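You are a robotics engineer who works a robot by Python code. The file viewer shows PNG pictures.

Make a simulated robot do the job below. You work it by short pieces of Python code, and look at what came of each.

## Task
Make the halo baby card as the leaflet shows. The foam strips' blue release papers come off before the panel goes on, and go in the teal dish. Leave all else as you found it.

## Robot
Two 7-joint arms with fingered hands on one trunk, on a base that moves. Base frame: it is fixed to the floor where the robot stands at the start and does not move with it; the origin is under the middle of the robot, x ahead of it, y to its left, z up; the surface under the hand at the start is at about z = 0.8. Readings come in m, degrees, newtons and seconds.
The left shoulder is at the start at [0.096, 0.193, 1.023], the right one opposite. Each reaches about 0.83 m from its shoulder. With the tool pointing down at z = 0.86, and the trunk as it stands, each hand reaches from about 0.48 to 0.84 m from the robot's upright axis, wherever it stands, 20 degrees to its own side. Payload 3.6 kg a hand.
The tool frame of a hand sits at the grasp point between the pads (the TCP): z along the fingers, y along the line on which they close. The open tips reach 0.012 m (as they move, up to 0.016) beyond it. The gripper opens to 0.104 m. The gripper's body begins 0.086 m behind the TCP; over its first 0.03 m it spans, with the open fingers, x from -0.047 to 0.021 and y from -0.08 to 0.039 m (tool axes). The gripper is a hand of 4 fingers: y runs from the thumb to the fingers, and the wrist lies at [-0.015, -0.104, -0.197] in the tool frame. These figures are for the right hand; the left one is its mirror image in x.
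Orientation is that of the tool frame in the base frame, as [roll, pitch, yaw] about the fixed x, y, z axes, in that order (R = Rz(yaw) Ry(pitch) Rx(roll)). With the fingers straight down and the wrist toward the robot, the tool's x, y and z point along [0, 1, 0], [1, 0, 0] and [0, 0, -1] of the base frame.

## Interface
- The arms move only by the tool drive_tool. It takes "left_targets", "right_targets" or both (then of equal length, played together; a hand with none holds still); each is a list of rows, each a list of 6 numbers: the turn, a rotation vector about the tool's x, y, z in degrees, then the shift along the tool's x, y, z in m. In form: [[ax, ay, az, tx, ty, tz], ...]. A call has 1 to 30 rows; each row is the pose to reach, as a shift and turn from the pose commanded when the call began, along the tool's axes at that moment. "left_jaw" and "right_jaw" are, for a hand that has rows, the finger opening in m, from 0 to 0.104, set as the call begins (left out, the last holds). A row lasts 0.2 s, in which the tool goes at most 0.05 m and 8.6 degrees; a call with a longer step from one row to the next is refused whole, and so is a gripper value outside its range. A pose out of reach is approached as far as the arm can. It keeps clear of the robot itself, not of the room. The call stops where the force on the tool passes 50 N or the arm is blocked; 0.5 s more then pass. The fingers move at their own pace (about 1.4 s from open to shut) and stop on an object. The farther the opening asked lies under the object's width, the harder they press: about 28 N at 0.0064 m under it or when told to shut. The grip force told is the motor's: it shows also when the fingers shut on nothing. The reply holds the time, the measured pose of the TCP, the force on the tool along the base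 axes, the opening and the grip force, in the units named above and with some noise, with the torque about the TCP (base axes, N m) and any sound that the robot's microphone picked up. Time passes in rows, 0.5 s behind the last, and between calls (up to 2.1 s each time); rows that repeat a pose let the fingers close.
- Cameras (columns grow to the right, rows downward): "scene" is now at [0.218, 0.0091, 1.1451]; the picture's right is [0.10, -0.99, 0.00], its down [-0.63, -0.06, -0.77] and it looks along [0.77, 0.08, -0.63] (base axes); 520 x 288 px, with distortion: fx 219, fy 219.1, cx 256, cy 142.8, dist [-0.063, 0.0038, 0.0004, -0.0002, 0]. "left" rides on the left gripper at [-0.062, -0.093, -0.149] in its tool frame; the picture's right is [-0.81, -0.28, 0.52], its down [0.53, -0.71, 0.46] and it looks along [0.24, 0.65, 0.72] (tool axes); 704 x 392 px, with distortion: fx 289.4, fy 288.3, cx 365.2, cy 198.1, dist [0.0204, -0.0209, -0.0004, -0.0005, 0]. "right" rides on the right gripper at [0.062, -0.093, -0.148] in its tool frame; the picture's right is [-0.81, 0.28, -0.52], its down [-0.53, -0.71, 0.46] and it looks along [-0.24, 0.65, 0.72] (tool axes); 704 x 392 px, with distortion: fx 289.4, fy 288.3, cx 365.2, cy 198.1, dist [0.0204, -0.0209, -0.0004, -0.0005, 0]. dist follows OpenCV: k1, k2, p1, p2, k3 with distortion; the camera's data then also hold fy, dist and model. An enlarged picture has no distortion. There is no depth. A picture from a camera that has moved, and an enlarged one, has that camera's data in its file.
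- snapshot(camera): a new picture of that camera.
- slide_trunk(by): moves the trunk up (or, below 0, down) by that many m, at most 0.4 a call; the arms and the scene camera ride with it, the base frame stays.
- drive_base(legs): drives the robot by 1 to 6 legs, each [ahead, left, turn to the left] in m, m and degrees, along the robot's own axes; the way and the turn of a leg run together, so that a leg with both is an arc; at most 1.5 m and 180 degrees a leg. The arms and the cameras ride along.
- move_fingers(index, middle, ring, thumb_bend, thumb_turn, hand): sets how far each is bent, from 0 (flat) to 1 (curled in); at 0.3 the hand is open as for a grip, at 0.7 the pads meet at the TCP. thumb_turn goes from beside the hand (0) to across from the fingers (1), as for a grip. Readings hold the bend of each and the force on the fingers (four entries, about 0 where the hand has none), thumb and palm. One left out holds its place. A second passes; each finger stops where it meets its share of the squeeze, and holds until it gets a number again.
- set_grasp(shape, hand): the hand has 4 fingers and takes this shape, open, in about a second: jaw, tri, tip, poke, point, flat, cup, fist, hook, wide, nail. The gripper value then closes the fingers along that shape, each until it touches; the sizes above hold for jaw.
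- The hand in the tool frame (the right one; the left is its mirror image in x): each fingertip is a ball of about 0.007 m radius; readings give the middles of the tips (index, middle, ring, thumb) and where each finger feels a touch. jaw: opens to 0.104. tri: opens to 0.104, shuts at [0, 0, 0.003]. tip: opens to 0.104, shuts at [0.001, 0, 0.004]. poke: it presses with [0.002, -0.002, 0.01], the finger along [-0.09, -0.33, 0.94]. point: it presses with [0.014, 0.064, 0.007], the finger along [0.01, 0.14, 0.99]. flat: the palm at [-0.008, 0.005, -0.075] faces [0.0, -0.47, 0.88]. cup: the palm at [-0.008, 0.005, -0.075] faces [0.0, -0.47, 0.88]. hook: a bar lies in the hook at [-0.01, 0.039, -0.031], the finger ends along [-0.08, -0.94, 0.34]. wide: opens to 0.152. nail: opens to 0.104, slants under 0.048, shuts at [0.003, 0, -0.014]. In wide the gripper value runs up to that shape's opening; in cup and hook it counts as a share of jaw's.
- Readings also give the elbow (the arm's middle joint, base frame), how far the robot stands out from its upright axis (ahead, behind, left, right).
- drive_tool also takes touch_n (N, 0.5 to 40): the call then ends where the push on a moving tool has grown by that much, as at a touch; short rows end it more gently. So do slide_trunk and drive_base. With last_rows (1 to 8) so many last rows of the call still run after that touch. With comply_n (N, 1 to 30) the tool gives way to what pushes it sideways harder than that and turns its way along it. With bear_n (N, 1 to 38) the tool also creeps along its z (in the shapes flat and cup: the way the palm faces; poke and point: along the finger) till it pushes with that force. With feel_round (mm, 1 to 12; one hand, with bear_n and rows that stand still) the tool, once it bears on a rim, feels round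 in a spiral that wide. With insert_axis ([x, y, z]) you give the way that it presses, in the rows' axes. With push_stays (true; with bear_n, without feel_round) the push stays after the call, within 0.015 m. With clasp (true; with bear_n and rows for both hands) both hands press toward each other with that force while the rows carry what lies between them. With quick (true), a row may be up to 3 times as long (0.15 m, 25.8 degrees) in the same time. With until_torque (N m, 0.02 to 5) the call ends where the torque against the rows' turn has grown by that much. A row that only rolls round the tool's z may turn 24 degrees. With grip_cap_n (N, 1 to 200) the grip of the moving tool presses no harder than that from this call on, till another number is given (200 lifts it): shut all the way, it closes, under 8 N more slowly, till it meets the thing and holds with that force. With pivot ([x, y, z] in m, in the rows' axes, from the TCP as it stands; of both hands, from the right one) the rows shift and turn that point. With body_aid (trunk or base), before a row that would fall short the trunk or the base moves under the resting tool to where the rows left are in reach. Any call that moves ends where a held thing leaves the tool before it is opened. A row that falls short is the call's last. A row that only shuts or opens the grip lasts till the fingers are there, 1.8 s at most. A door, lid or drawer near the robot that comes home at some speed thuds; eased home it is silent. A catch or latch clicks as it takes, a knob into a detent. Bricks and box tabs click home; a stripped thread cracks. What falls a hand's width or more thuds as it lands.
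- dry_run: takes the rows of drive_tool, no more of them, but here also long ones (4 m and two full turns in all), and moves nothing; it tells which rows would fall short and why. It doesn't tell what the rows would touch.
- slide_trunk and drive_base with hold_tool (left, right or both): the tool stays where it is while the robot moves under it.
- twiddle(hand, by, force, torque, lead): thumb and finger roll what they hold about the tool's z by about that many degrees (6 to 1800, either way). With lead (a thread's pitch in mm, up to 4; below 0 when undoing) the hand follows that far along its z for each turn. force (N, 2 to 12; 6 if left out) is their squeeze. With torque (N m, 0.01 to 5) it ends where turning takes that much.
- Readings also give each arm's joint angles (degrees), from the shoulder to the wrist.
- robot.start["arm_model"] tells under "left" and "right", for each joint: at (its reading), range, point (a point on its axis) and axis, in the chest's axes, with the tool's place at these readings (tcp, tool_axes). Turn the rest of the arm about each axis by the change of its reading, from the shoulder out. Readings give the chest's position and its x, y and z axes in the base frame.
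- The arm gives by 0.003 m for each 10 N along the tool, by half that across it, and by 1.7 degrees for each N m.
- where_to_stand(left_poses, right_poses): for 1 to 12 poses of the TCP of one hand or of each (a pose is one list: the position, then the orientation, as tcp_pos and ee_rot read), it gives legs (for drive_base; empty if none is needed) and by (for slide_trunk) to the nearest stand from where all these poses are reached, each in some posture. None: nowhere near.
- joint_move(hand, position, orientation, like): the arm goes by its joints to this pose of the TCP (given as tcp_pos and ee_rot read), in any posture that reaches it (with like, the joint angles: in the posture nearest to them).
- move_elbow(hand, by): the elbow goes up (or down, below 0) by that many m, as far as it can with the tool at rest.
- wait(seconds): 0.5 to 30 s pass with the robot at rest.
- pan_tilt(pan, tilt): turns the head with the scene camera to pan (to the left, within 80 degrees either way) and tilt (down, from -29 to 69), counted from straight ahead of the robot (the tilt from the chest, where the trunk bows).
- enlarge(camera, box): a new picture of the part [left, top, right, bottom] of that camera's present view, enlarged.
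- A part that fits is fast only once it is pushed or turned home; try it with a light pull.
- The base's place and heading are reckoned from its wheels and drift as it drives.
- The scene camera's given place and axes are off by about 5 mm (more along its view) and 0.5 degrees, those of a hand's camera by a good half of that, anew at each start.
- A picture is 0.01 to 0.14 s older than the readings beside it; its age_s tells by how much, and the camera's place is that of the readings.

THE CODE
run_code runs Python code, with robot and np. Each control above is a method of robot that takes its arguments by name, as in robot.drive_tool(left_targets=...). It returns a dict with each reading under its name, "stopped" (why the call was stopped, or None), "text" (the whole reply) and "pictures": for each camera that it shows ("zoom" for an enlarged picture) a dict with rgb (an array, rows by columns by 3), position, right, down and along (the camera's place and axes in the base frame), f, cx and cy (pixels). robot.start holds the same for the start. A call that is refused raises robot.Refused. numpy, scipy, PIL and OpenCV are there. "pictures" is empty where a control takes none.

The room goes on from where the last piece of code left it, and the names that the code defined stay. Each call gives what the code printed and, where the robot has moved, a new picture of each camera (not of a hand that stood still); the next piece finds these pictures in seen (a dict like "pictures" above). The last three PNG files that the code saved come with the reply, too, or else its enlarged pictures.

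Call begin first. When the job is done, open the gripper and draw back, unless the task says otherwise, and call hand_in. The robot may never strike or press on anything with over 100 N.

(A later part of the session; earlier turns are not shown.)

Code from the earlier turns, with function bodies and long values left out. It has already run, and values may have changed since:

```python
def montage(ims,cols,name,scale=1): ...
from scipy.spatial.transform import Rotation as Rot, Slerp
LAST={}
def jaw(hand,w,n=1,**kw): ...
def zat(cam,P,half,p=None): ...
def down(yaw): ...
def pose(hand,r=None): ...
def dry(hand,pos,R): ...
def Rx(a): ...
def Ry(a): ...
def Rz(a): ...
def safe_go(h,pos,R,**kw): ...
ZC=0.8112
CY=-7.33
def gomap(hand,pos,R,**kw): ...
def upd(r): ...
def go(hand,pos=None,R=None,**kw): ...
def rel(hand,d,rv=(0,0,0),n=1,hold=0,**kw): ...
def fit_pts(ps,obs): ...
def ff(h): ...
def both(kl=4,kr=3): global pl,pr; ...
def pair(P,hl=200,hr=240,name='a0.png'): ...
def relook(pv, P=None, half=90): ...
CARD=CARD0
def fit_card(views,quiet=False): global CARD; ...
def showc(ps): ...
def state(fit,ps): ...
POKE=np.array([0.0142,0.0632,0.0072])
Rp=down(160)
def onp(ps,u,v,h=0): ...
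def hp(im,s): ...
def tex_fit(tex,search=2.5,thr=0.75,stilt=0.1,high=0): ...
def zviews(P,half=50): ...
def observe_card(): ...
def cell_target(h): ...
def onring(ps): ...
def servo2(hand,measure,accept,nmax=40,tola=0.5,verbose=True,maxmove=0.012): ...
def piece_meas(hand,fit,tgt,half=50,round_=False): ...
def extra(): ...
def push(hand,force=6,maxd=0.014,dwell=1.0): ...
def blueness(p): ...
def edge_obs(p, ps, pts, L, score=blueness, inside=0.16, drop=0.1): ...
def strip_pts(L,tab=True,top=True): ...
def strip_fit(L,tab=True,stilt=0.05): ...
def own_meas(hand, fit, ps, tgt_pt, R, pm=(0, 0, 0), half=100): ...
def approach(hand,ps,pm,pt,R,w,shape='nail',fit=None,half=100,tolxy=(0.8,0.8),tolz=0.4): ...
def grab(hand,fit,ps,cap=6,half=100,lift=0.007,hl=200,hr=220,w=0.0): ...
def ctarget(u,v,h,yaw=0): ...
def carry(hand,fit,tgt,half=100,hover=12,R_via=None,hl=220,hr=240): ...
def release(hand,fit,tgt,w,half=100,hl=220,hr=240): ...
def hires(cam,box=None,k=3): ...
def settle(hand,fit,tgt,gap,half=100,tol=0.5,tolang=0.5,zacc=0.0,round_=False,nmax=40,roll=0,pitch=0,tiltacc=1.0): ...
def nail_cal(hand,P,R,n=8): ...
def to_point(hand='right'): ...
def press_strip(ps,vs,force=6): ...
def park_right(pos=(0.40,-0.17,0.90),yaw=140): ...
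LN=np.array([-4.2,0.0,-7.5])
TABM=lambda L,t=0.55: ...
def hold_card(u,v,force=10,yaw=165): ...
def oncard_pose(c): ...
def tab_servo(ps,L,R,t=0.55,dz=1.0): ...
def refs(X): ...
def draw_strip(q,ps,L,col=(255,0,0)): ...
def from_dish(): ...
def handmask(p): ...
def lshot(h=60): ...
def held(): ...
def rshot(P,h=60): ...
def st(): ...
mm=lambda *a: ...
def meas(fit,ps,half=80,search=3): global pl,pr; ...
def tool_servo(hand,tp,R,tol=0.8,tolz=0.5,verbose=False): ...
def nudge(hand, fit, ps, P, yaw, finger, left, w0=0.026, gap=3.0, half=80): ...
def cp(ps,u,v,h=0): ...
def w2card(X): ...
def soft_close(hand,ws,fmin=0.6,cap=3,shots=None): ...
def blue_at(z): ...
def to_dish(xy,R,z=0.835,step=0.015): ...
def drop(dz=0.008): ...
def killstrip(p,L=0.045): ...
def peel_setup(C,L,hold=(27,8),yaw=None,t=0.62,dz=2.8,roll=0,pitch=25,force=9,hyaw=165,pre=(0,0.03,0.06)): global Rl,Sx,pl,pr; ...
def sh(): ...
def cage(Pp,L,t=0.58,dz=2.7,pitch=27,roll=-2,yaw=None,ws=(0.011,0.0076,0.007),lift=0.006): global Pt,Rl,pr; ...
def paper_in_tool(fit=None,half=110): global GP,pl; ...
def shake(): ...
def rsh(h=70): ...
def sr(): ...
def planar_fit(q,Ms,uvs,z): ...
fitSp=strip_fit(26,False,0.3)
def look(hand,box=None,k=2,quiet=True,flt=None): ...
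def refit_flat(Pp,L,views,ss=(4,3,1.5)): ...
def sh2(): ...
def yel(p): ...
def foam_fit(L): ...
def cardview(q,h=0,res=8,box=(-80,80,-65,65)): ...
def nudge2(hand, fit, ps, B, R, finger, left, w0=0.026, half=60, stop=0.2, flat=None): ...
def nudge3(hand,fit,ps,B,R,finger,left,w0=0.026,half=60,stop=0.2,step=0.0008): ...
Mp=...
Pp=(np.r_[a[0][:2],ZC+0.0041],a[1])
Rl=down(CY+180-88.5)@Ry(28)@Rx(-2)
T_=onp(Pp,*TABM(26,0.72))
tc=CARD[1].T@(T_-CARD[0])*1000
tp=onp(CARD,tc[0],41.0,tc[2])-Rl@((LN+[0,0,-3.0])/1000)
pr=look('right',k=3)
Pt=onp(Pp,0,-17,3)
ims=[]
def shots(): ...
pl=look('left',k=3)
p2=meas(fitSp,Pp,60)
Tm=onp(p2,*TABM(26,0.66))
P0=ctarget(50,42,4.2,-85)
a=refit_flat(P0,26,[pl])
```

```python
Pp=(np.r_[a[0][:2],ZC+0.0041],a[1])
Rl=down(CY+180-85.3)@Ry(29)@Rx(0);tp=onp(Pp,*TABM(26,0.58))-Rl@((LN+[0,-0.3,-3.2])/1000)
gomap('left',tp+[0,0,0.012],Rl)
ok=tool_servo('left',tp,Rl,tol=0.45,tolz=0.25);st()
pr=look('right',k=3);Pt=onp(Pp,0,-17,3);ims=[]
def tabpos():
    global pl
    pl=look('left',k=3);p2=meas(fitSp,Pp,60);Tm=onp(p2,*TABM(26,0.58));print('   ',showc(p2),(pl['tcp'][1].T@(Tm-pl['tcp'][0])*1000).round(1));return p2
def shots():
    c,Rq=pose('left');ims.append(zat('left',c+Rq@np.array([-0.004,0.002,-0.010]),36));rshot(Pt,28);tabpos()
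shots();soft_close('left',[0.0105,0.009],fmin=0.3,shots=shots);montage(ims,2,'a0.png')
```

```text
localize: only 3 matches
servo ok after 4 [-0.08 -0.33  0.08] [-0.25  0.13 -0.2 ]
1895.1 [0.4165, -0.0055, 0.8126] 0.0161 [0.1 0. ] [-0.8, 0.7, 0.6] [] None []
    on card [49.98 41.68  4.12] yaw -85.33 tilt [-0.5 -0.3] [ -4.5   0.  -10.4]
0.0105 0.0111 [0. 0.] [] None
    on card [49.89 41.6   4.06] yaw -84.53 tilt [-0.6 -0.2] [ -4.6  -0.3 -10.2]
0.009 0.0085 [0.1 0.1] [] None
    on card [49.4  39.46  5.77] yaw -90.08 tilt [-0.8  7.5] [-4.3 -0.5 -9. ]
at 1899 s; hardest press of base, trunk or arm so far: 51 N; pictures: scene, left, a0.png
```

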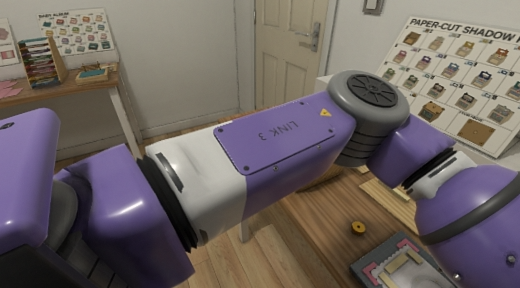

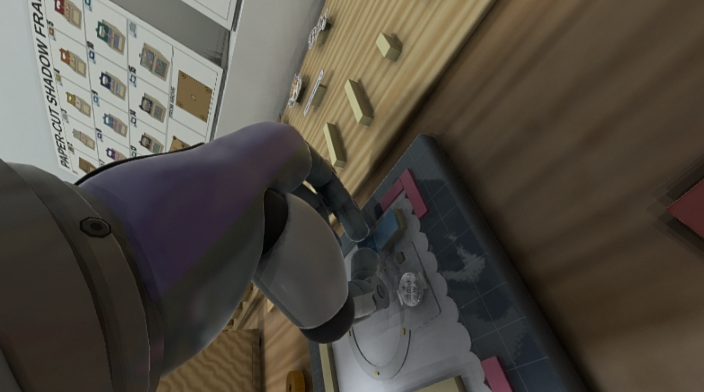

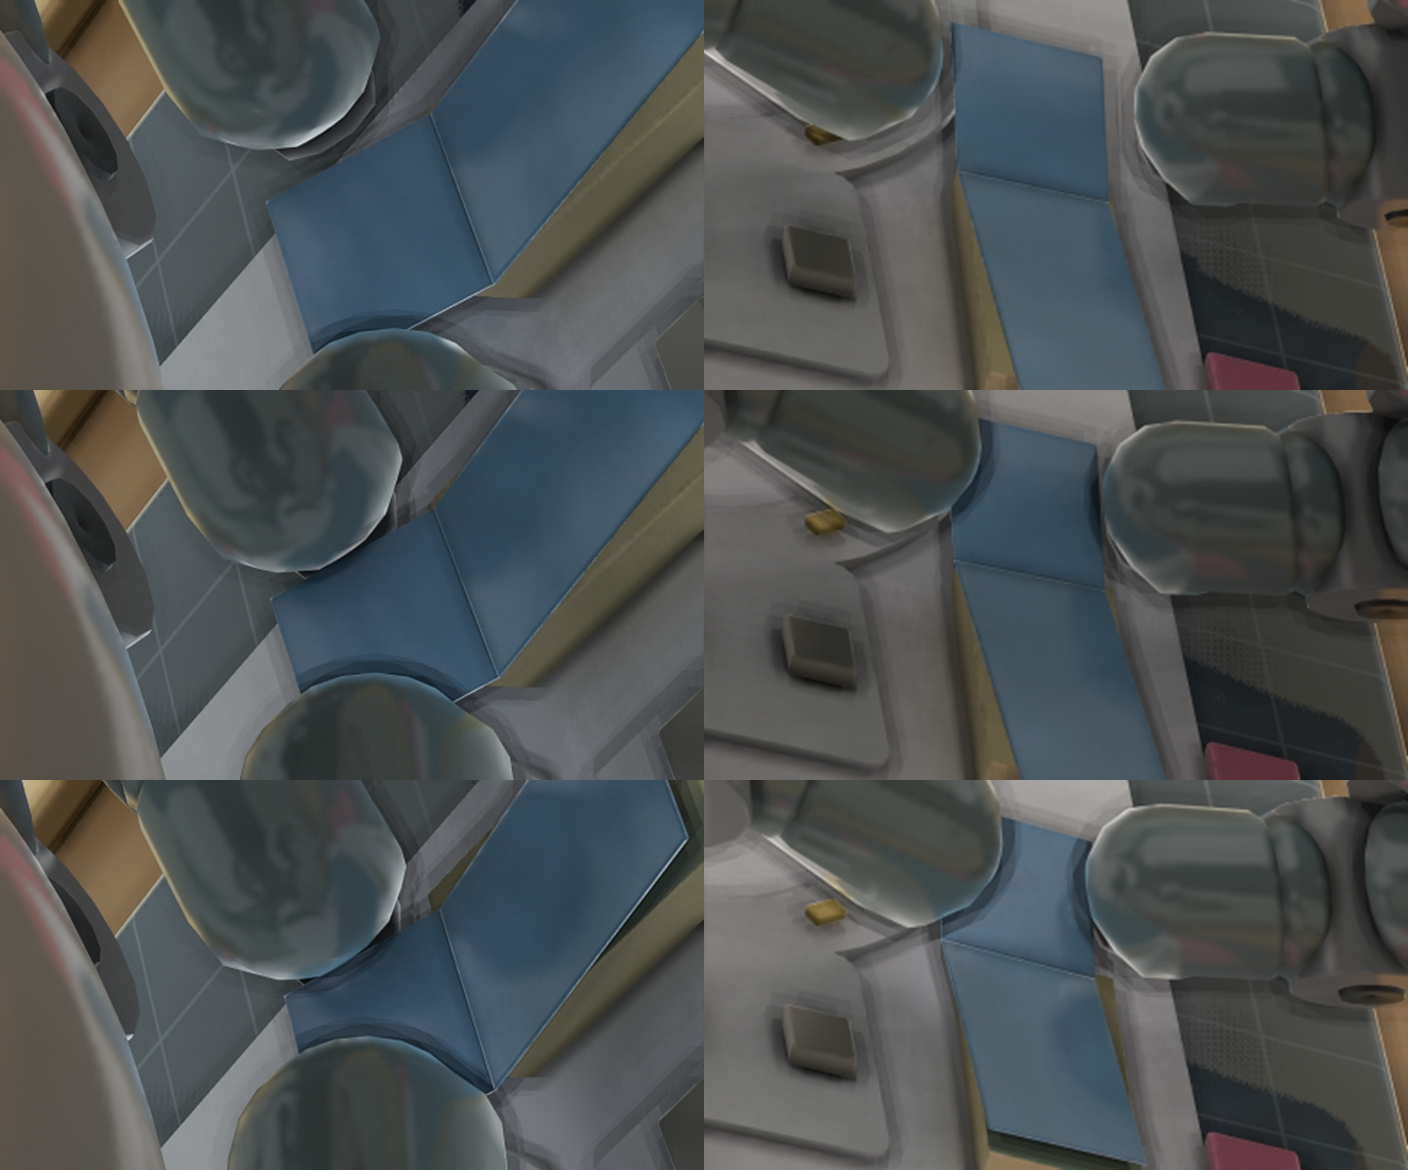

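```python
ims=[]
soft_close('left',[0.0080],fmin=0.3,shots=shots)
upd(robot.wait(seconds=1.0));st();shots();montage(ims,2,'a0.png')
```

```text
0.008 0.0099 [0.  0.1] [] None
    on card [49.53 39.43  4.64] yaw -90.19 tilt [-0.7  2.2] [-4.3 -0.6 -9.7]
1901.2 [0.4165, -0.0054, 0.8127] 0.0099 [0. 0.] [-0.4, 0.2, -0.7] [] None []
    on card [49.46 39.49  4.47] yaw -90.29 tilt [-0.8  2. ] [-4.2 -0.4 -9.5]
at 1901 s; hardest press of base, trunk or arm so far: 51 N; pictures: scene, a0.png
```

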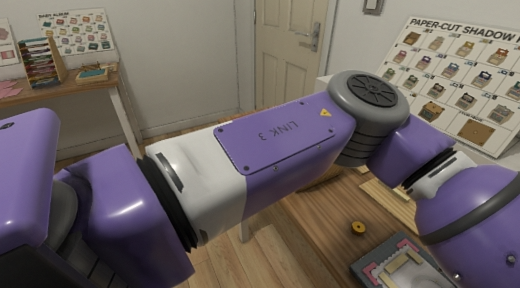

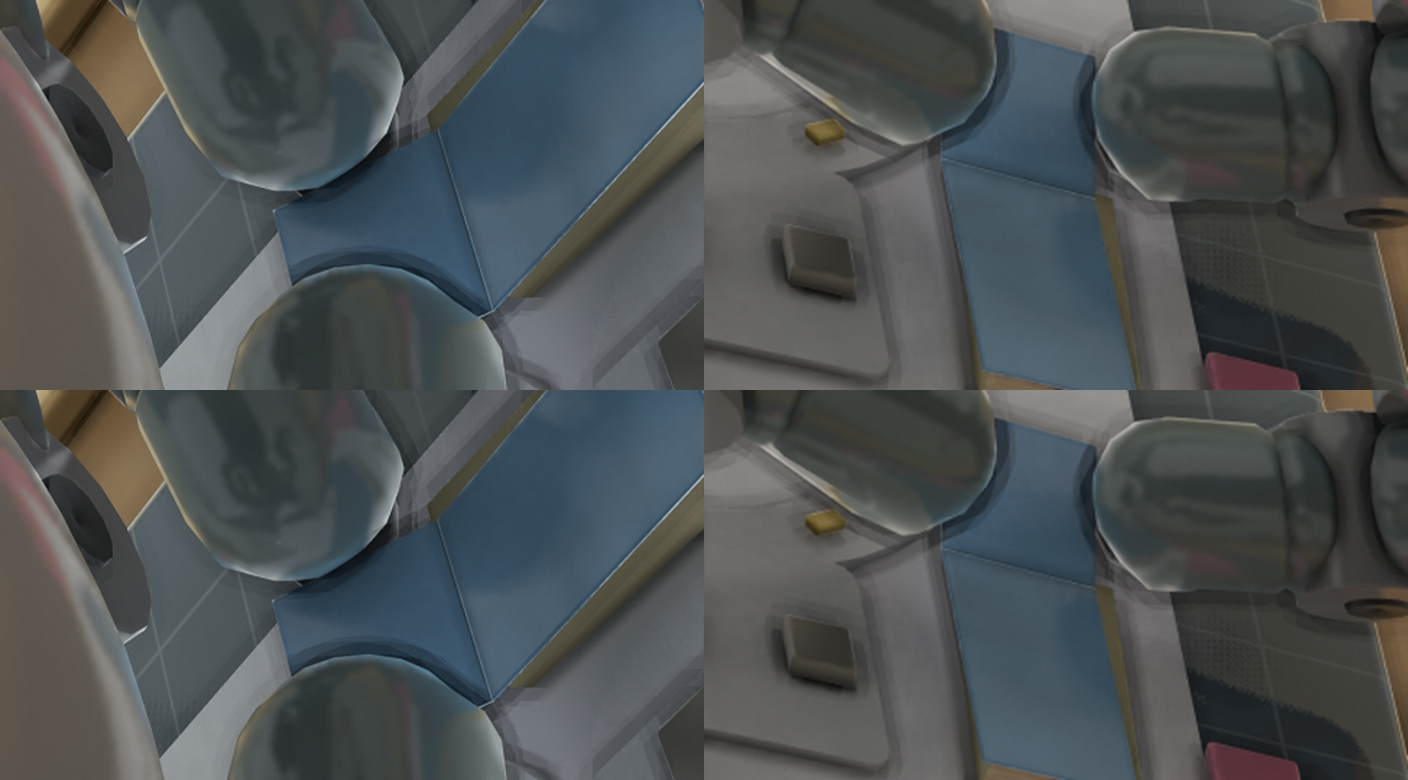

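```python
ims=[]
for w in (0.0077,0.0075,0.0073):
    soft_close('left',[w],fmin=0.3,shots=shots)
    if ff('left')[[0,4]].max()>0.25 or LAST['left_grip_width']<0.0081: break
montage(ims,2,'a0.png')
```

```text
0.0077 0.0099 [0. 0.] [] None
    on card [49.47 39.48  4.47] yaw -90.27 tilt [-0.8  1.9] [-4.2 -0.5 -9.6]
0.0075 0.0079 [0.1 0. ] [] None
    on card [50.04 36.56  8.78] yaw -94.17 tilt [-24.2  11.6] [ -4.   -3.6 -10.3]
at 1904 s; hardest press of base, trunk or arm so far: 51 N; pictures: scene, a0.png
```

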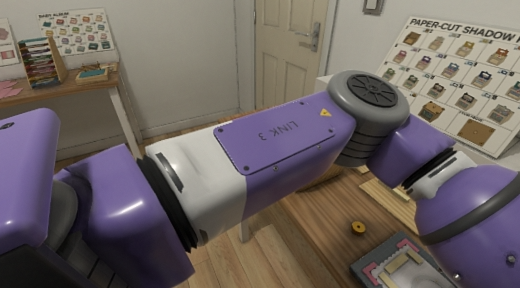

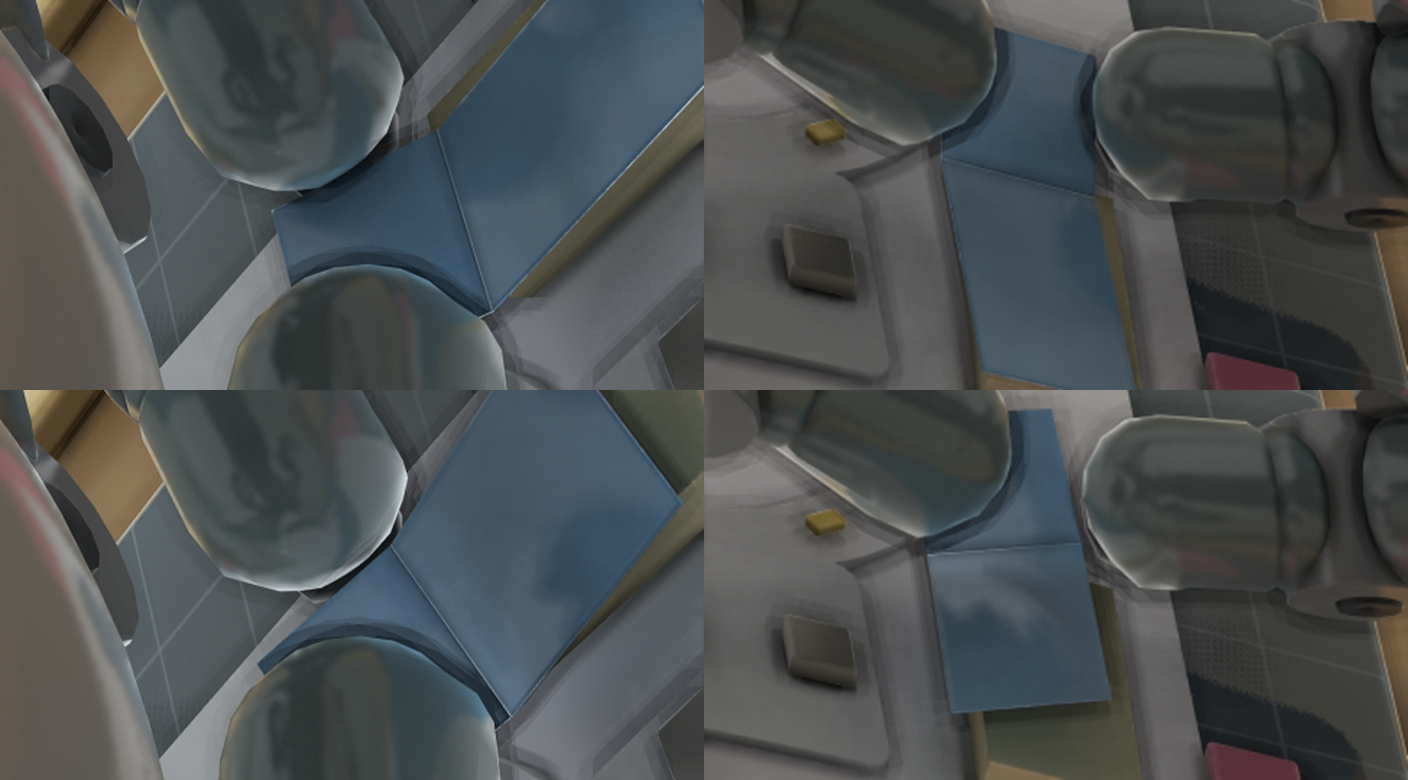

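```python
jaw('left',0.016,5);ims=[];shots();rel('left',[0,0,0.012],n=4)
both(3,3);fit_card([pl,pr]);qs=pair(Pp[0],170,90)
P0=ctarget(50,38.5,4.2,-92)
a=refit_flat(P0,26,[pl]);b=refit_flat(P0,26,[pr]);c=refit_flat(a,26,[pl,pr])
```

```text
strip not found
    on card [49.95 41.57  4.42] yaw -85.17 tilt [ 0. -0.] [ -4.6  -0.1 -10.5]
card pos [0.3803 0.0221 0.8111] card [-0.08  0.32] z-card -0.14 yaw-card 0.06 tilt [-0.1 -0. ] 18 0.22
on card [48.47 32.15  4.19] yaw -107.62 tilt [ 0. -0.] 34 0.43740308657952975
on card [48.82 32.41  4.19] yaw -106.11 tilt [ 0. -0.] 33 0.3867842201327256
on card [48.31 32.48  3.44] yaw -105.69 tilt [-12.9  -4.4] 79 0.6820542164190116
at 1907 s; hardest press of base, trunk or arm so far: 51 N; pictures: scene, left, a0.png
```

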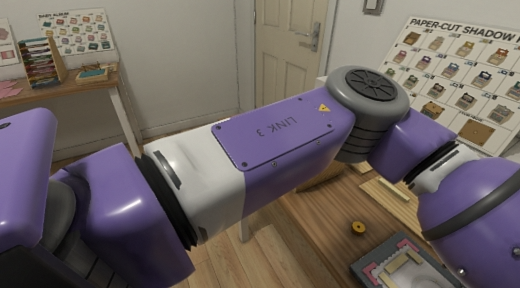

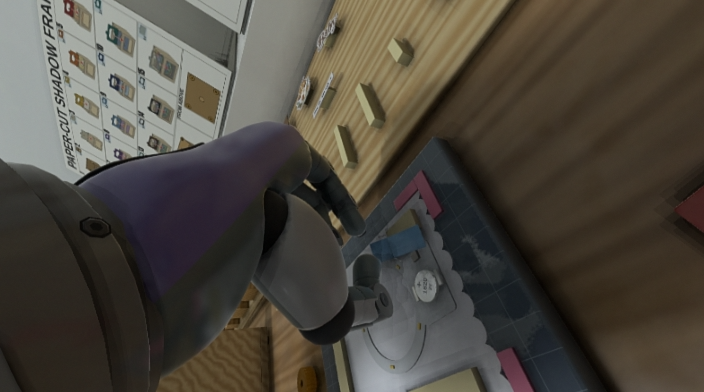

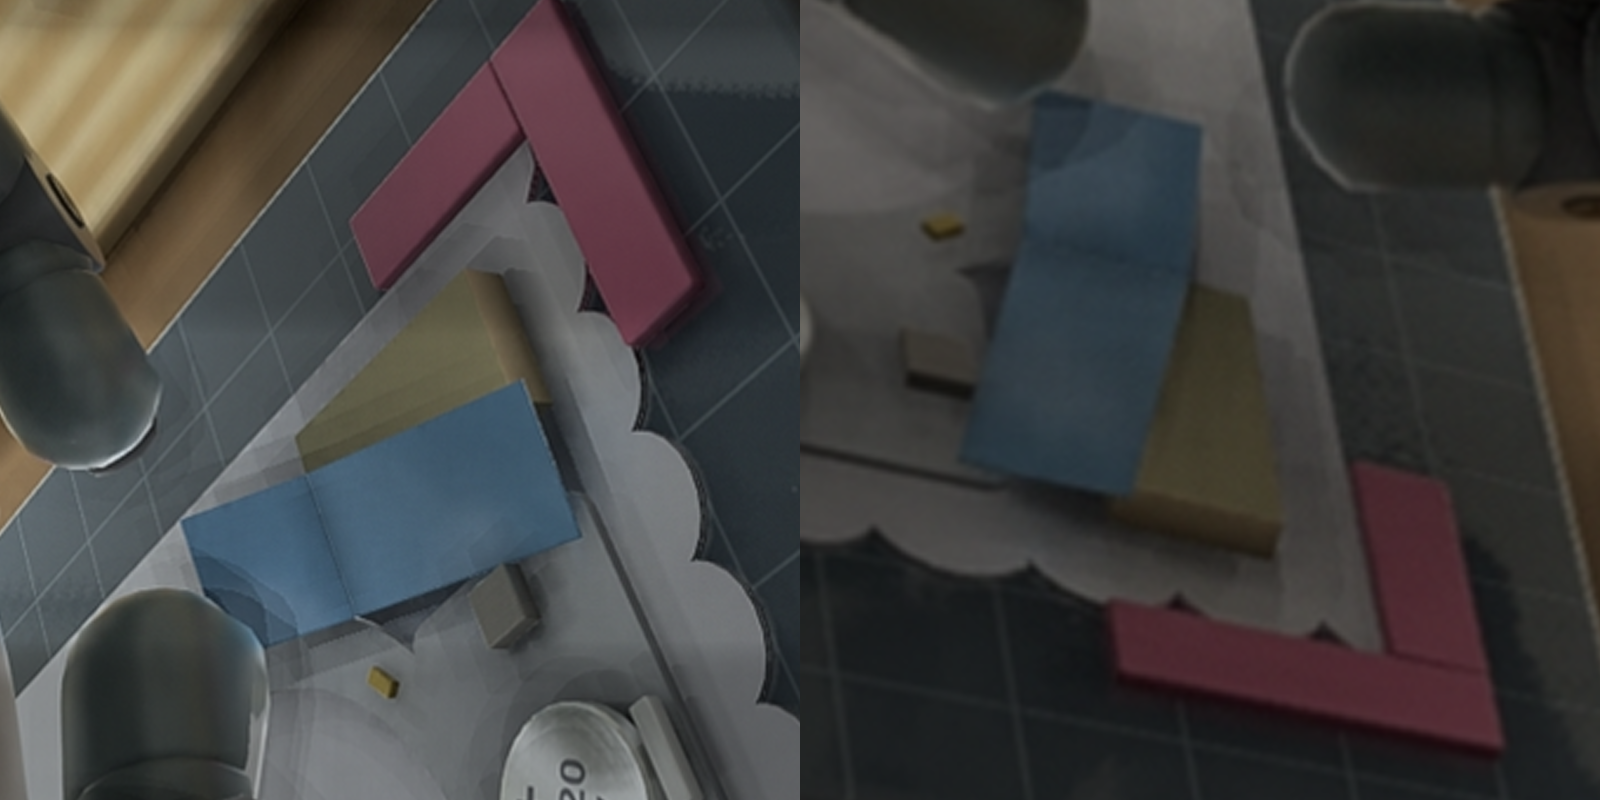

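```python
obs=[(qs[0],Mp[0],(581,537)),(qs[0],Mp[1],(523,378)),(qs[0],Mp[2],(357,615)),(qs[0],Mp[3],(308,473)),(qs[0],Mp[5],(181,520)),
(qs[1],Mp[0],(160,459)),(qs[1],Mp[1],(328,496)),(qs[1],Mp[2],(227,237)),(qs[1],Mp[3],(397,272)),(qs[1],Mp[4],(235,92)),(qs[1],Mp[5],(402,127))]
Pp,e=fit_pts(c,obs);print(showc(Pp),e.round(1))
Pp=meas(fitSp,Pp,60,1.5);print(showc(Pp))
for m_ in Mp: print(cp(Pp,*(m_*1000)).round(1))
def tabR(Pp,pitch=30,roll=-1): return Pp[1]@Rz(90)@down(180)@Ry(pitch)@Rx(roll)
t_=ctarget(0,0,0,-85.3);print(np.abs(tabR(t_,29,0)-down(CY+180-85.3)@Ry(29)).max())
Rl=tabR(Pp);tp=onp(Pp,*TABM(26,0.56))-Rl@((LN+[0,-0.3,-2.0])/1000);print(tp,Rot.from_matrix(Rl).as_euler('xyz',degrees=True),dry('left',tp,Rl).split('\n')[0])
for nm,t in dict(thumbnail=(-4,-13,-7.3),thumbnail_low=(-8.5,-13,-7.3),idxnail=(-8.5,12,-7.3),thumb_knuckle=(-4,-33,-17),thumb_kn_low=(-12,-33,-17)).items(): print(nm,(CARD[1].T@(tp+Rl@np.array(t)/1000-CARD[0])*1000).round(1))
```

```text
on card [49.15 32.01  4.06] yaw -106.19 tilt [-15.3  -3.8] [  1.1  -0.3  -0.5  -0.1  -0.2   1.8  -0.6   0.6   0.4  -0.3  -6.2   0.1  -0.1  -0.2  -8.2   3.5 -11.4   6.    0.3  -4.1   0.3   0. ]
on card [48.29 32.52  3.37] yaw -106.12 tilt [-14.5  -4.6]
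[58.9 23.1  0.8]
[62.6 34.8  3.9]
[34.  30.2  2.8]
[37.7 42.   6. ]
[24.1 31.4  9.7]
[27.8 43.2 12.9]
0.0014019862787665316
[ 0.4183 -0.0053  0.8141] [161.5258 -33.4678  75.2726] every row is in reach
thumbnail [25.3 26.   3.3]
thumbnail_low [29.  25.5  0.8]
idxnail [36.4 48.5  7.4]
thumb_knuckle [24.   3.9  5.6]
thumb_kn_low [30.6  3.1  1.2]
at 1907 s; hardest press of base, trunk or arm so far: 51 N; pictures: scene, 9716_zoom.png, 9717_zoom.png
```

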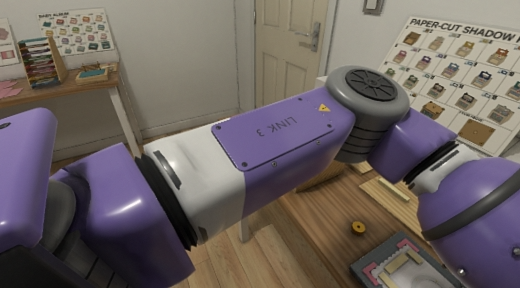

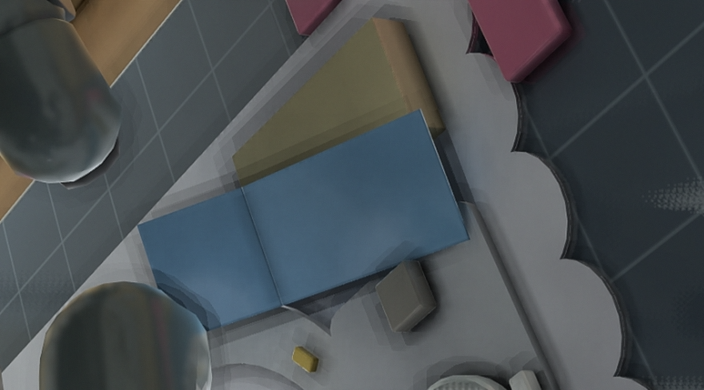

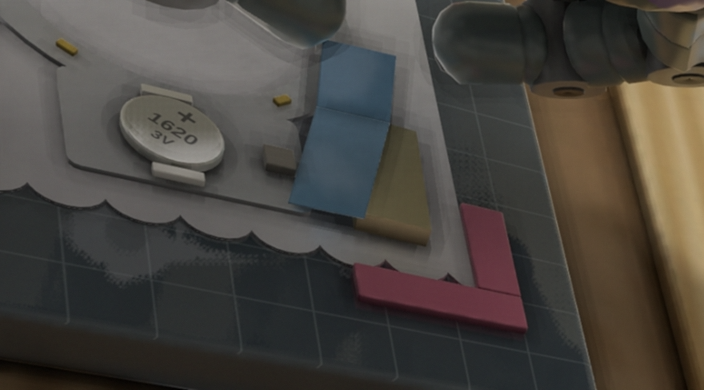

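```python
rel('left',[0,0,0.03],n=3)
safe_go('left',[0.41,0.10,0.90],down(50));safe_go('left',[0.40,0.16,0.895],down(38))
safe_go('right',[0.41,-0.14,0.88],down(155));to_point()
nT=Pp[1]@np.array([0,np.sin(np.radians(31.4)),np.cos(np.radians(31.4))])
B=onp(Pp,*TABM(26,0.45))+nT*0.0075;Bc=CARD[1].T@(B-CARD[0])*1000;print(Bc)
dirv=-(Pp[1][:,1]*[1,1,0]);dirv/=np.linalg.norm(dirv)
P=B-dirv*0.003-[0,0,0.0075];tp=P-Rp@POKE
gomap('right',tp+[0,0,0.025],Rp);gomap('right',tp+[0,0,0.008],Rp)
ok=tool_servo('right',tp,Rp,tol=0.8,tolz=0.4);sr()
both(3,3);fit_card([pl,pr]);qs=pair(Pp[0],110,130)
```

```text
[35.1382 33.8883 13.3741]
servo ok after 3 [-0.35 -0.2   0.05] [ 0.34 -0.19  0.29]
1919.3 [0.4008, -0.0825, 0.8241] 0.096 [0.1 0. ] [] None []
card pos [0.3802 0.0221 0.8112] card [-0.04  0.24] z-card -0.04 yaw-card 0.06 tilt [-0.1  0.1] 48 0.18
at 1919 s; hardest press of base, trunk or arm so far: 51 N; pictures: scene, right, left, a0.png
```

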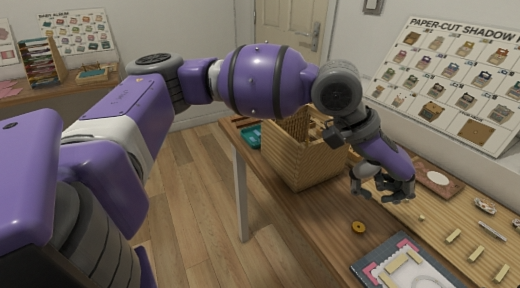

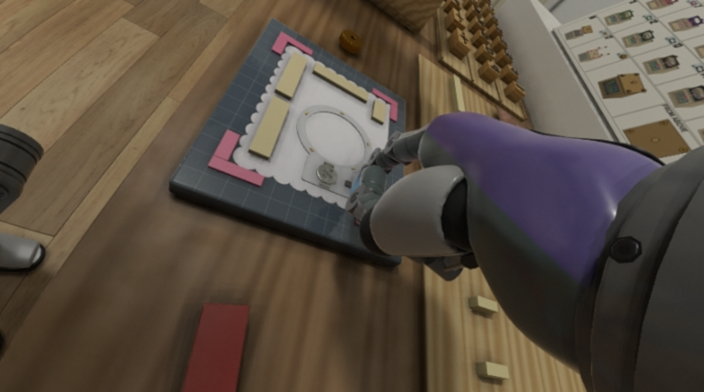

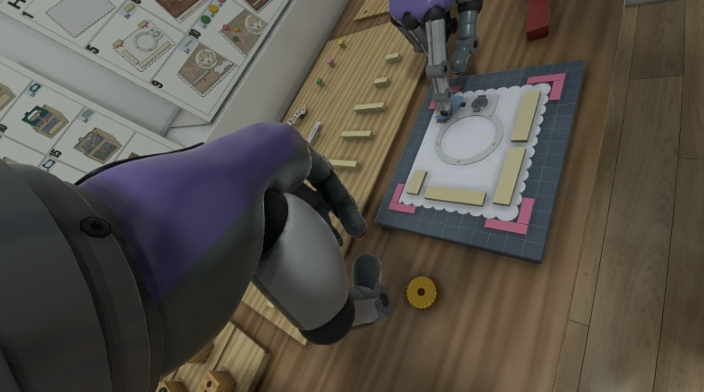

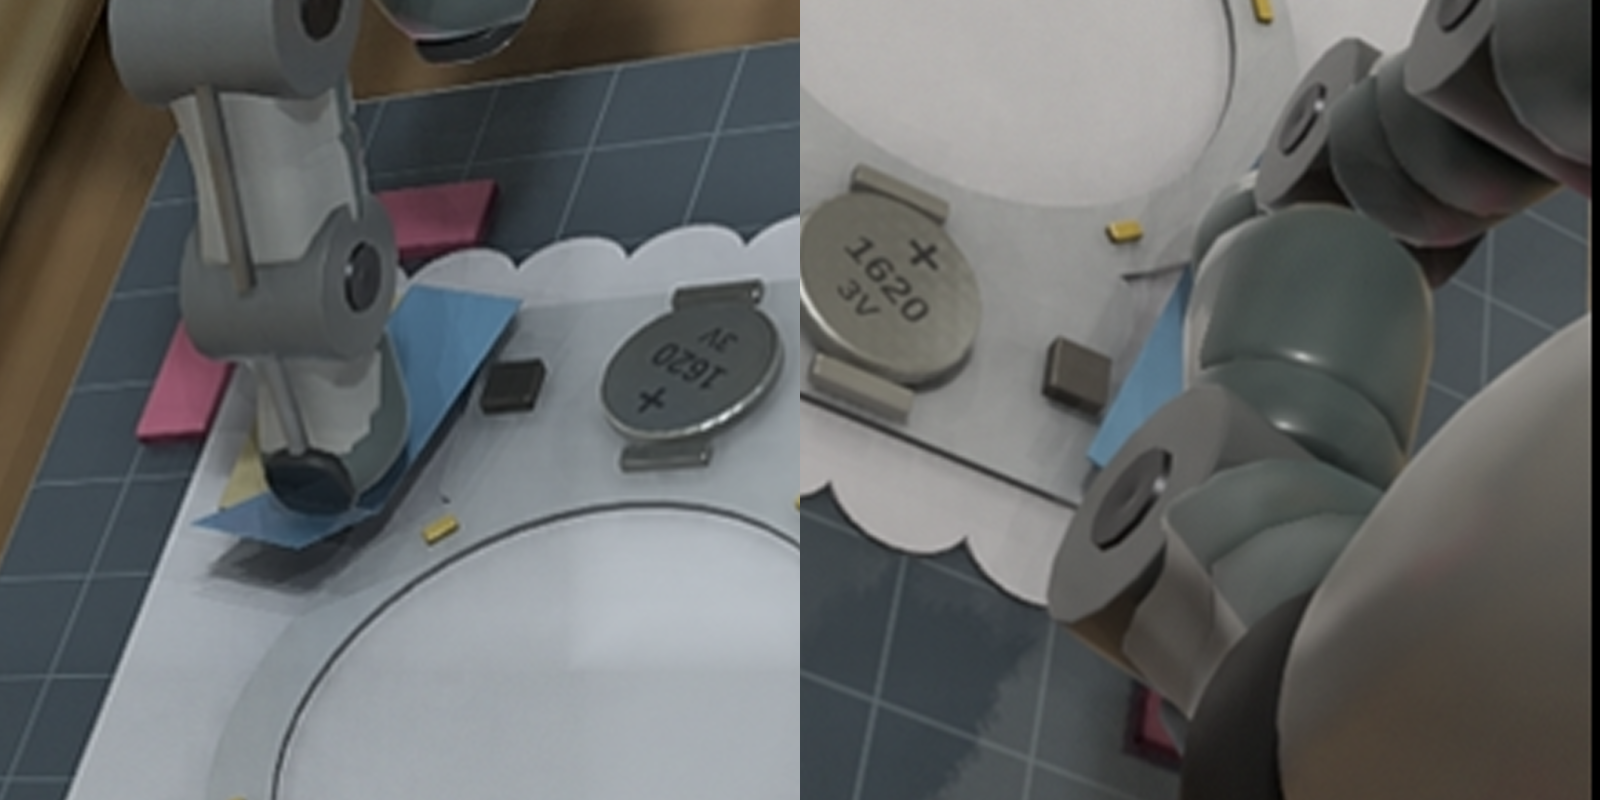

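```python
ims=[]
def dsh():
    global pr
    pr=look('right',k=3);c,Rq=pr['tcp'];T=c+Rq@POKE;print('tip',(CARD[1].T@(T-CARD[0])*1000).round(1),ff('right')[0]);ims.append(relook(pl,T,55))
rel('right',dirv*0.006+[0,0,-0.0003],n=8);dsh()
rel('right',dirv*0.005+[0,0,-0.0005],n=8);dsh()
montage(ims,2,'a0.png')
```

```text
tip [31.3 33.6  5.4] 0.0
tip [27.6 34.9  6.6] 0.1
at 1923 s; hardest press of base, trunk or arm so far: 51 N; pictures: scene, right, a0.png
```

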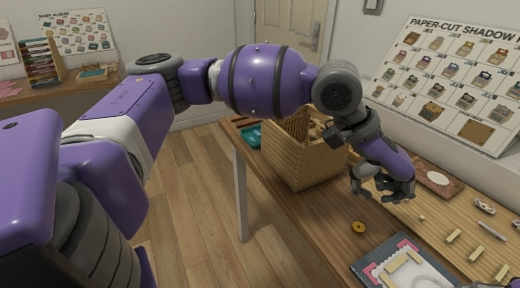

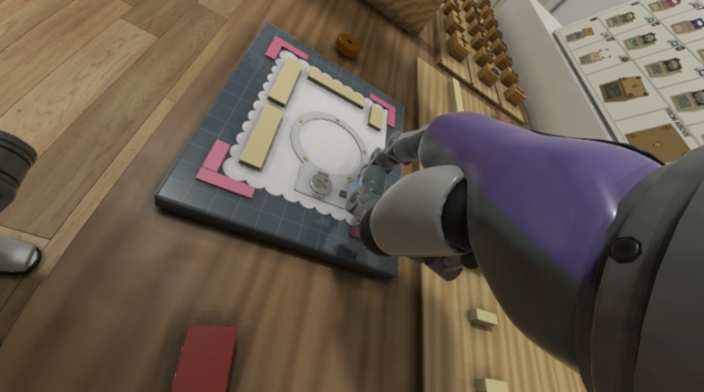

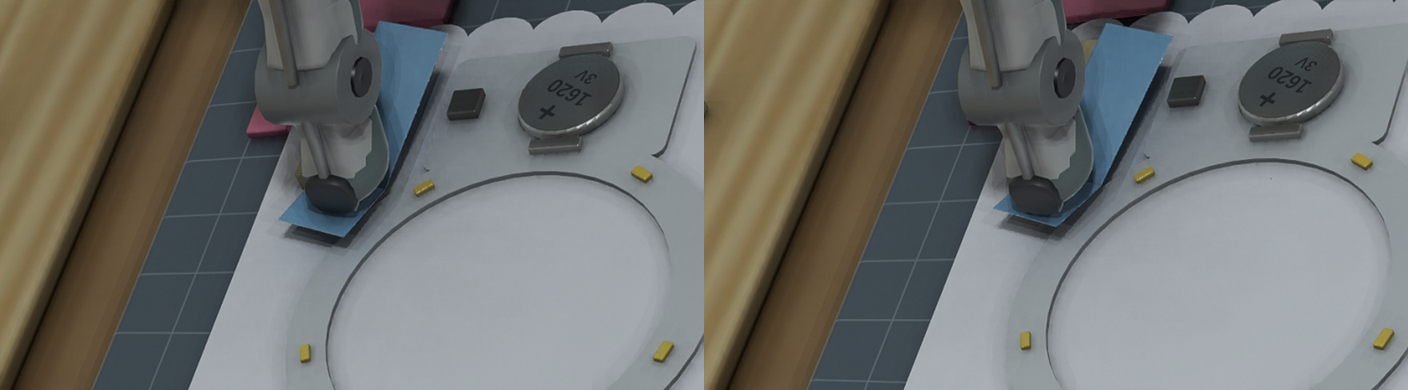

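```python
ims=[]
rel('right',-dirv*0.001+[0,0,-0.003],n=8);dsh()
for k in range(4):
    if ff('right')[0]>0.5: break
    rel('right',[0,0,-0.0012],n=4,hold=1);dsh()
montage(ims[:1]+ims[-1:],2,'a0.png');sr()
```

```text
tip [27.6 35.   3.7] 0.0
tip [27.8 35.9  2.2] 0.5
tip [27.3 35.7  1.1] 1.9
1927.3 [0.4055, -0.0735, 0.8191] 0.0001 [1.9 0. ] [' [[0.0139, 0.062, 0.0046], -, -, -]'] None []
at 1927 s; hardest press of base, trunk or arm so far: 51 N; pictures: scene, right, a0.png
```

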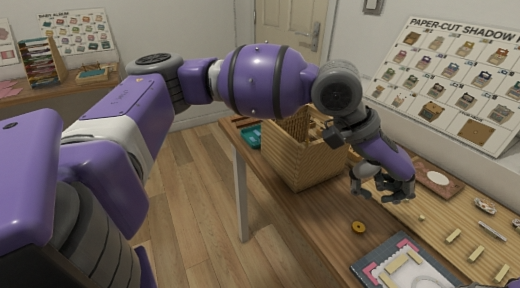

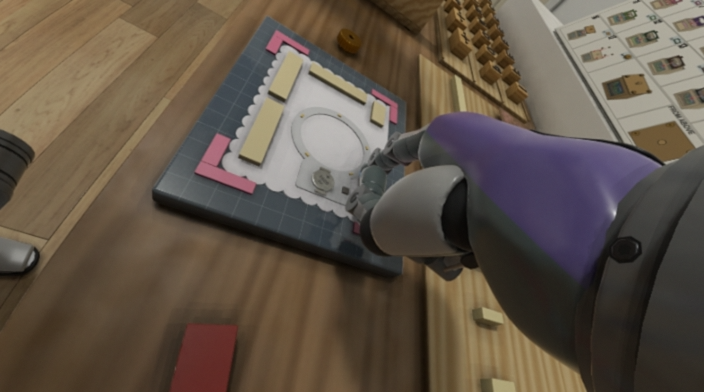

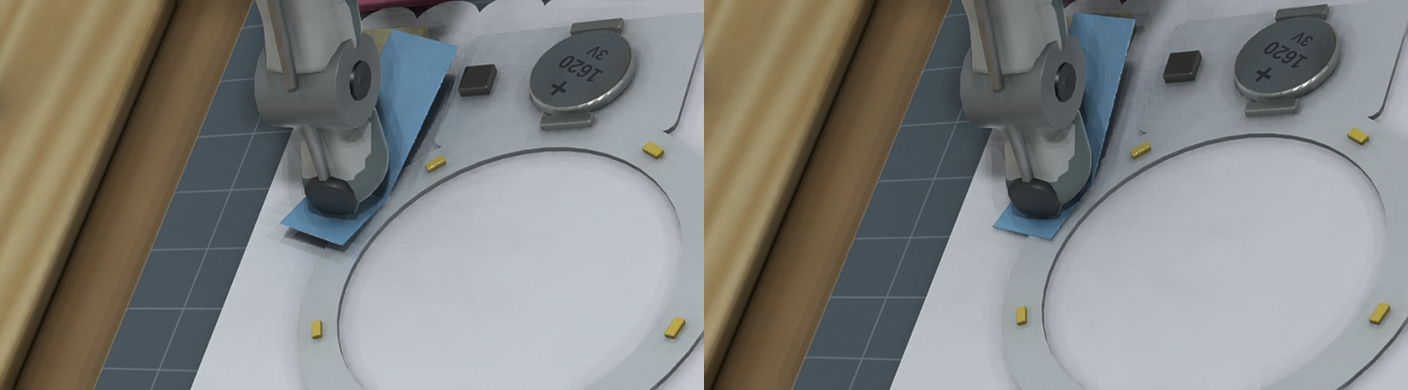

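```python
ims=[]
def cvec(u,v,h=0): return CARD[1]@np.array([u,v,h])/1000
rel('right',cvec(-12,7),n=8,bear_n=1.5);sr();dsh()
montage(ims,2,'a0.png')
```

```text
1929.4 [0.414, -0.062, 0.8201] 0.0001 [0.1 0. ] [] None []
tip [15.7 42.5  1.7] 0.1
at 1930 s; hardest press of base, trunk or arm so far: 51 N; pictures: scene, right, a0.png
```

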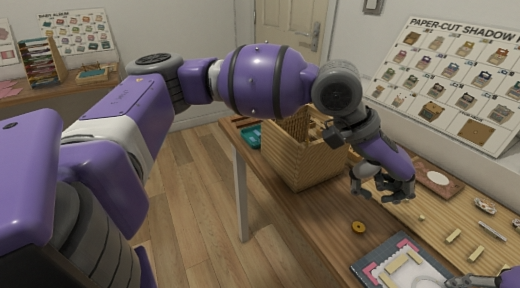

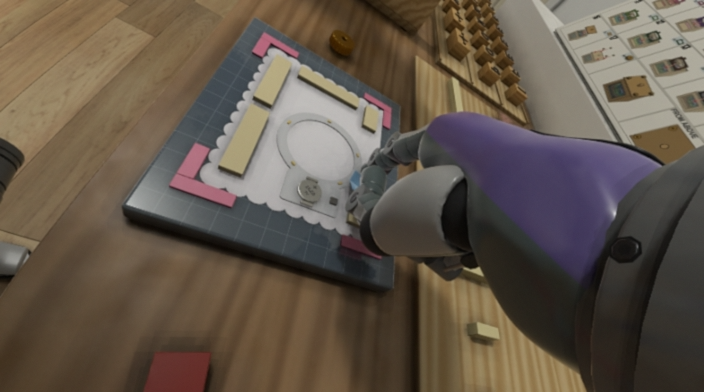

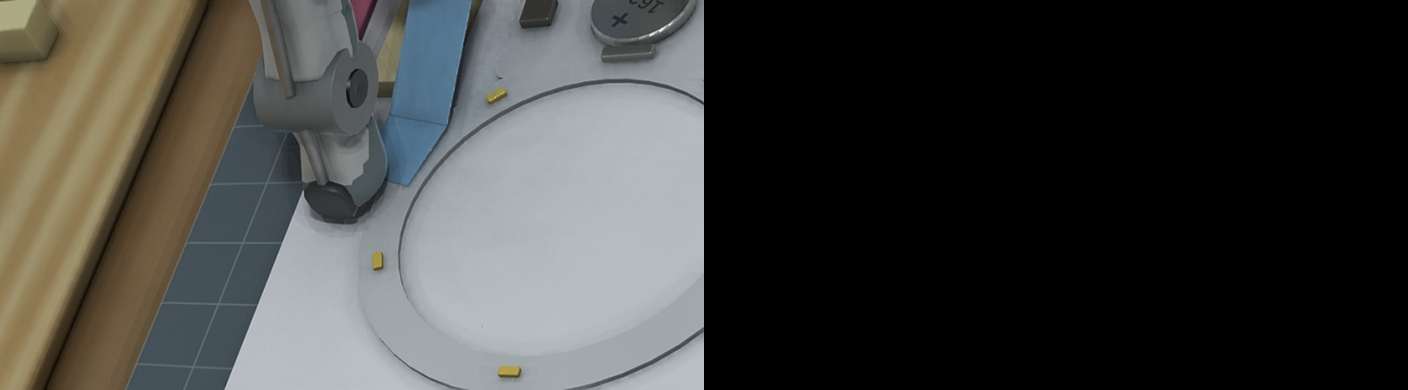

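```python
rel('right',[0,0,0.03],n=4);go('right',[0.40,-0.11,0.86],down(150))
both(3,3);fit_card([pl,pr]);qs=pair(onp(CARD,35,37,4),90,130)
```

```text
right t=1931.7 pos=[0.397, -0.108, 0.8598] rot=[-180.0, 0.2, 149.8] F=[0.3, -0.4, 0.2] w=0.0001 gf=0.0 ff=[0.0, 0.0, 0.1, 0.0, 0.0, 0.1]
   err [-0.003   0.002  -0.0002]
card pos [0.38   0.0216 0.8111] card [0.42 0.08] z-card -0.05 yaw-card 0.02 tilt [-0.   0.1] 53 0.14
at 1932 s; hardest press of base, trunk or arm so far: 51 N; pictures: scene, right, a0.png
```

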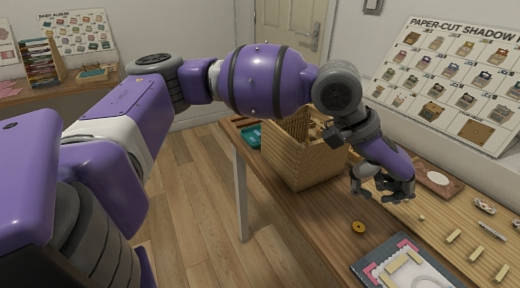

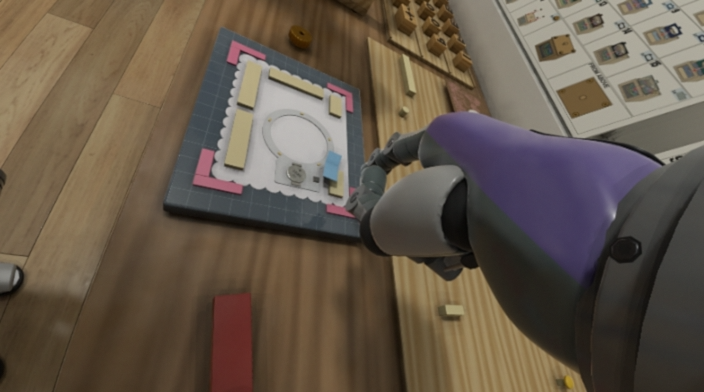

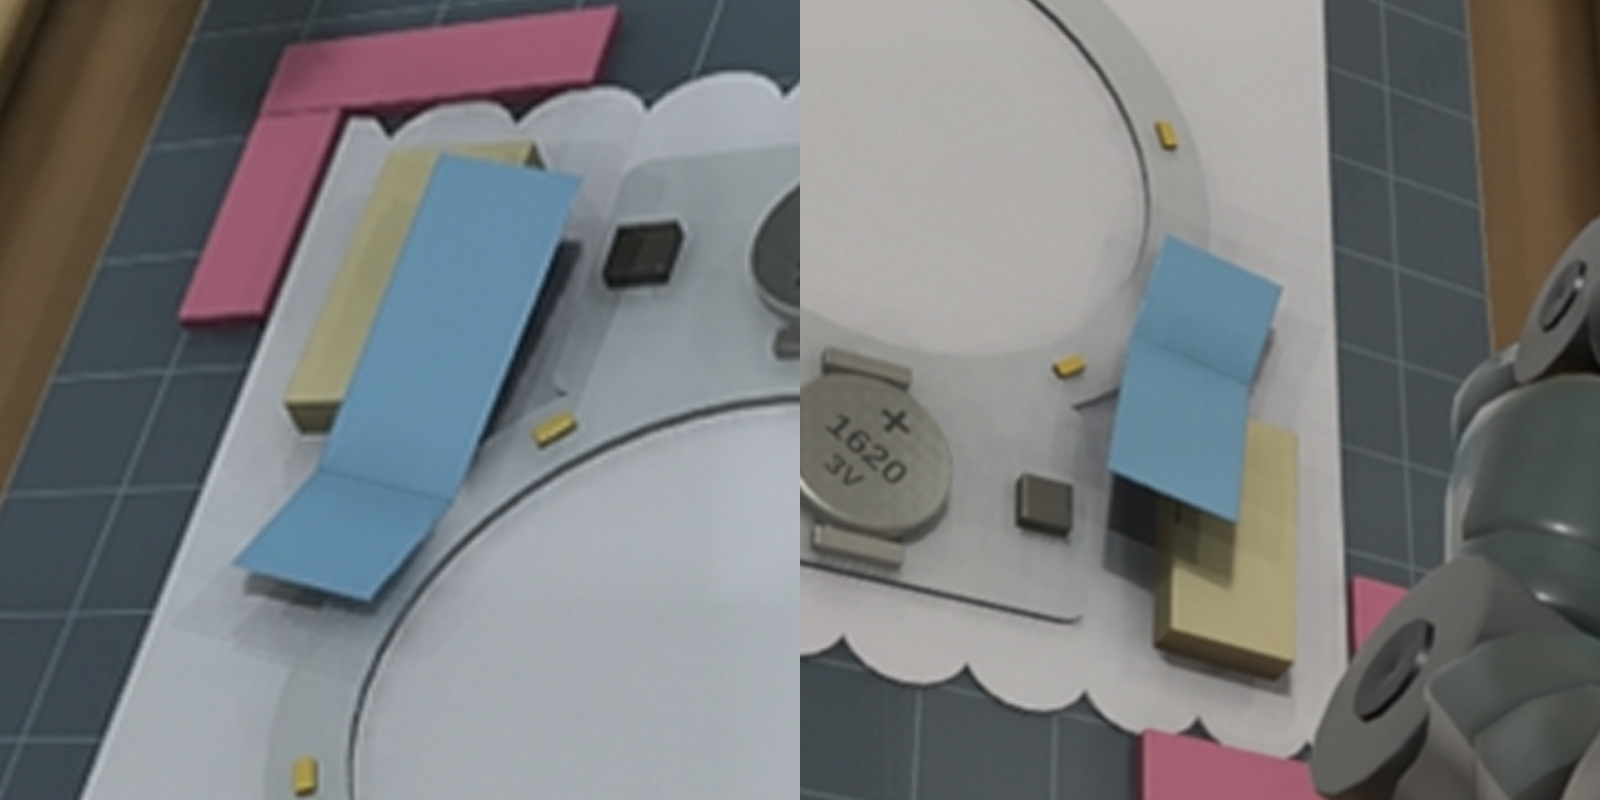

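```python
obs=[(qs[0],Mp[0],(582,177)),(qs[0],Mp[1],(441,153)),(qs[0],Mp[2],(454,499)),(qs[0],Mp[3],(317,470)),(qs[0],Mp[4],(372,601)),(qs[0],Mp[5],(235,565)),
(qs[1],Mp[0],(310,468)),(qs[1],Mp[1],(436,521)),(qs[1],Mp[2],(330,340)),(qs[1],Mp[3],(450,387)),(qs[1],Mp[4],(368,234)),(qs[1],Mp[5],(482,288))]
P0=ctarget(41,35,7,-98);P0=(P0[0],P0[1]@Rx(26))
Pp,e=fit_pts(P0,obs);print(showc(Pp),e.round(1))
Pp=meas(fitSp,Pp,50,1.5);print(showc(Pp))
for m_ in Mp: print(cp(Pp,*(m_*1000)).round(1))
ax=Pp[1][:,1];cam=onp(Pp,0,6)+ax*0.42;print(ax,cam)
Ro=down(150);to=cam-Ro@np.array([0.062,-0.093,-0.148]);print(to,dry('right',to,Ro).split('\n')[0])
Rl=tabR(Pp,0,-1);tp=onp(Pp,0,6.5)-Rl@((LN+[0,-0.3,-1.8])/1000);print(tp,Rot.from_matrix(Rl).as_euler('xyz',degrees=True),dry('left',tp,Rl).split('\n')[0])
for nm,t in dict(thumbnail=(-4,-13,-7.3),thumbnail_low=(0.5,-13,-7.3),idxnail=(0.5,12,-7.3),thumb_knuckle=(-4,-33,-17),thumb_kn_low=(4,-33,-17),midkn=(16,0,-30),ringkn=(33,0,-36)).items(): print(nm,(CARD[1].T@(tp+Rl@np.array(t)/1000-CARD[0])*1000).round(1))
```

```text
on card [40.36 34.02  6.25] yaw -104.71 tilt [-2.7 20.6] [ 0.  -2.8  0.2  0.  -1.6 -0.1 -0.1 -0.6 -7.   1.6 -4.5  5.  -1.8  0.3  0.5  5.8  1.  -8.8 -1.5  0.1 -1.1 -2.  -0.5  0.2]
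on card [40.65 34.28  5.53] yaw -105.87 tilt [-7. 23.]
[50.8 24.9  9.9]
[53.6 37.2 11.4]
[27.7 31.4 -0.3]
[30.5 43.7  1.2]
[16.  33.9  1.4]
[18.8 46.2  2.9]
[-0.3625 -0.8464  0.3901] [ 0.2544 -0.3836  0.9829]
[ 0.3546 -0.3341  0.8349] every row is in reach
[ 0.4081 -0.0289  0.8092] [171.4468  22.9586  66.8176] every row is in reach
thumbnail [44.3 20.5  4.4]
thumbnail_low [40.3 21.6  2.7]
idxnail [45.7 45.8  6.1]
thumb_knuckle [36.   0.8 10.6]
thumb_kn_low [29.   2.8  7.4]
midkn [20.  37.3 19.1]
ringkn [ 2.5 41.3 17.9]
at 1932 s; hardest press of base, trunk or arm so far: 51 N; pictures: scene, 9879_zoom.png, 9880_zoom.png
```

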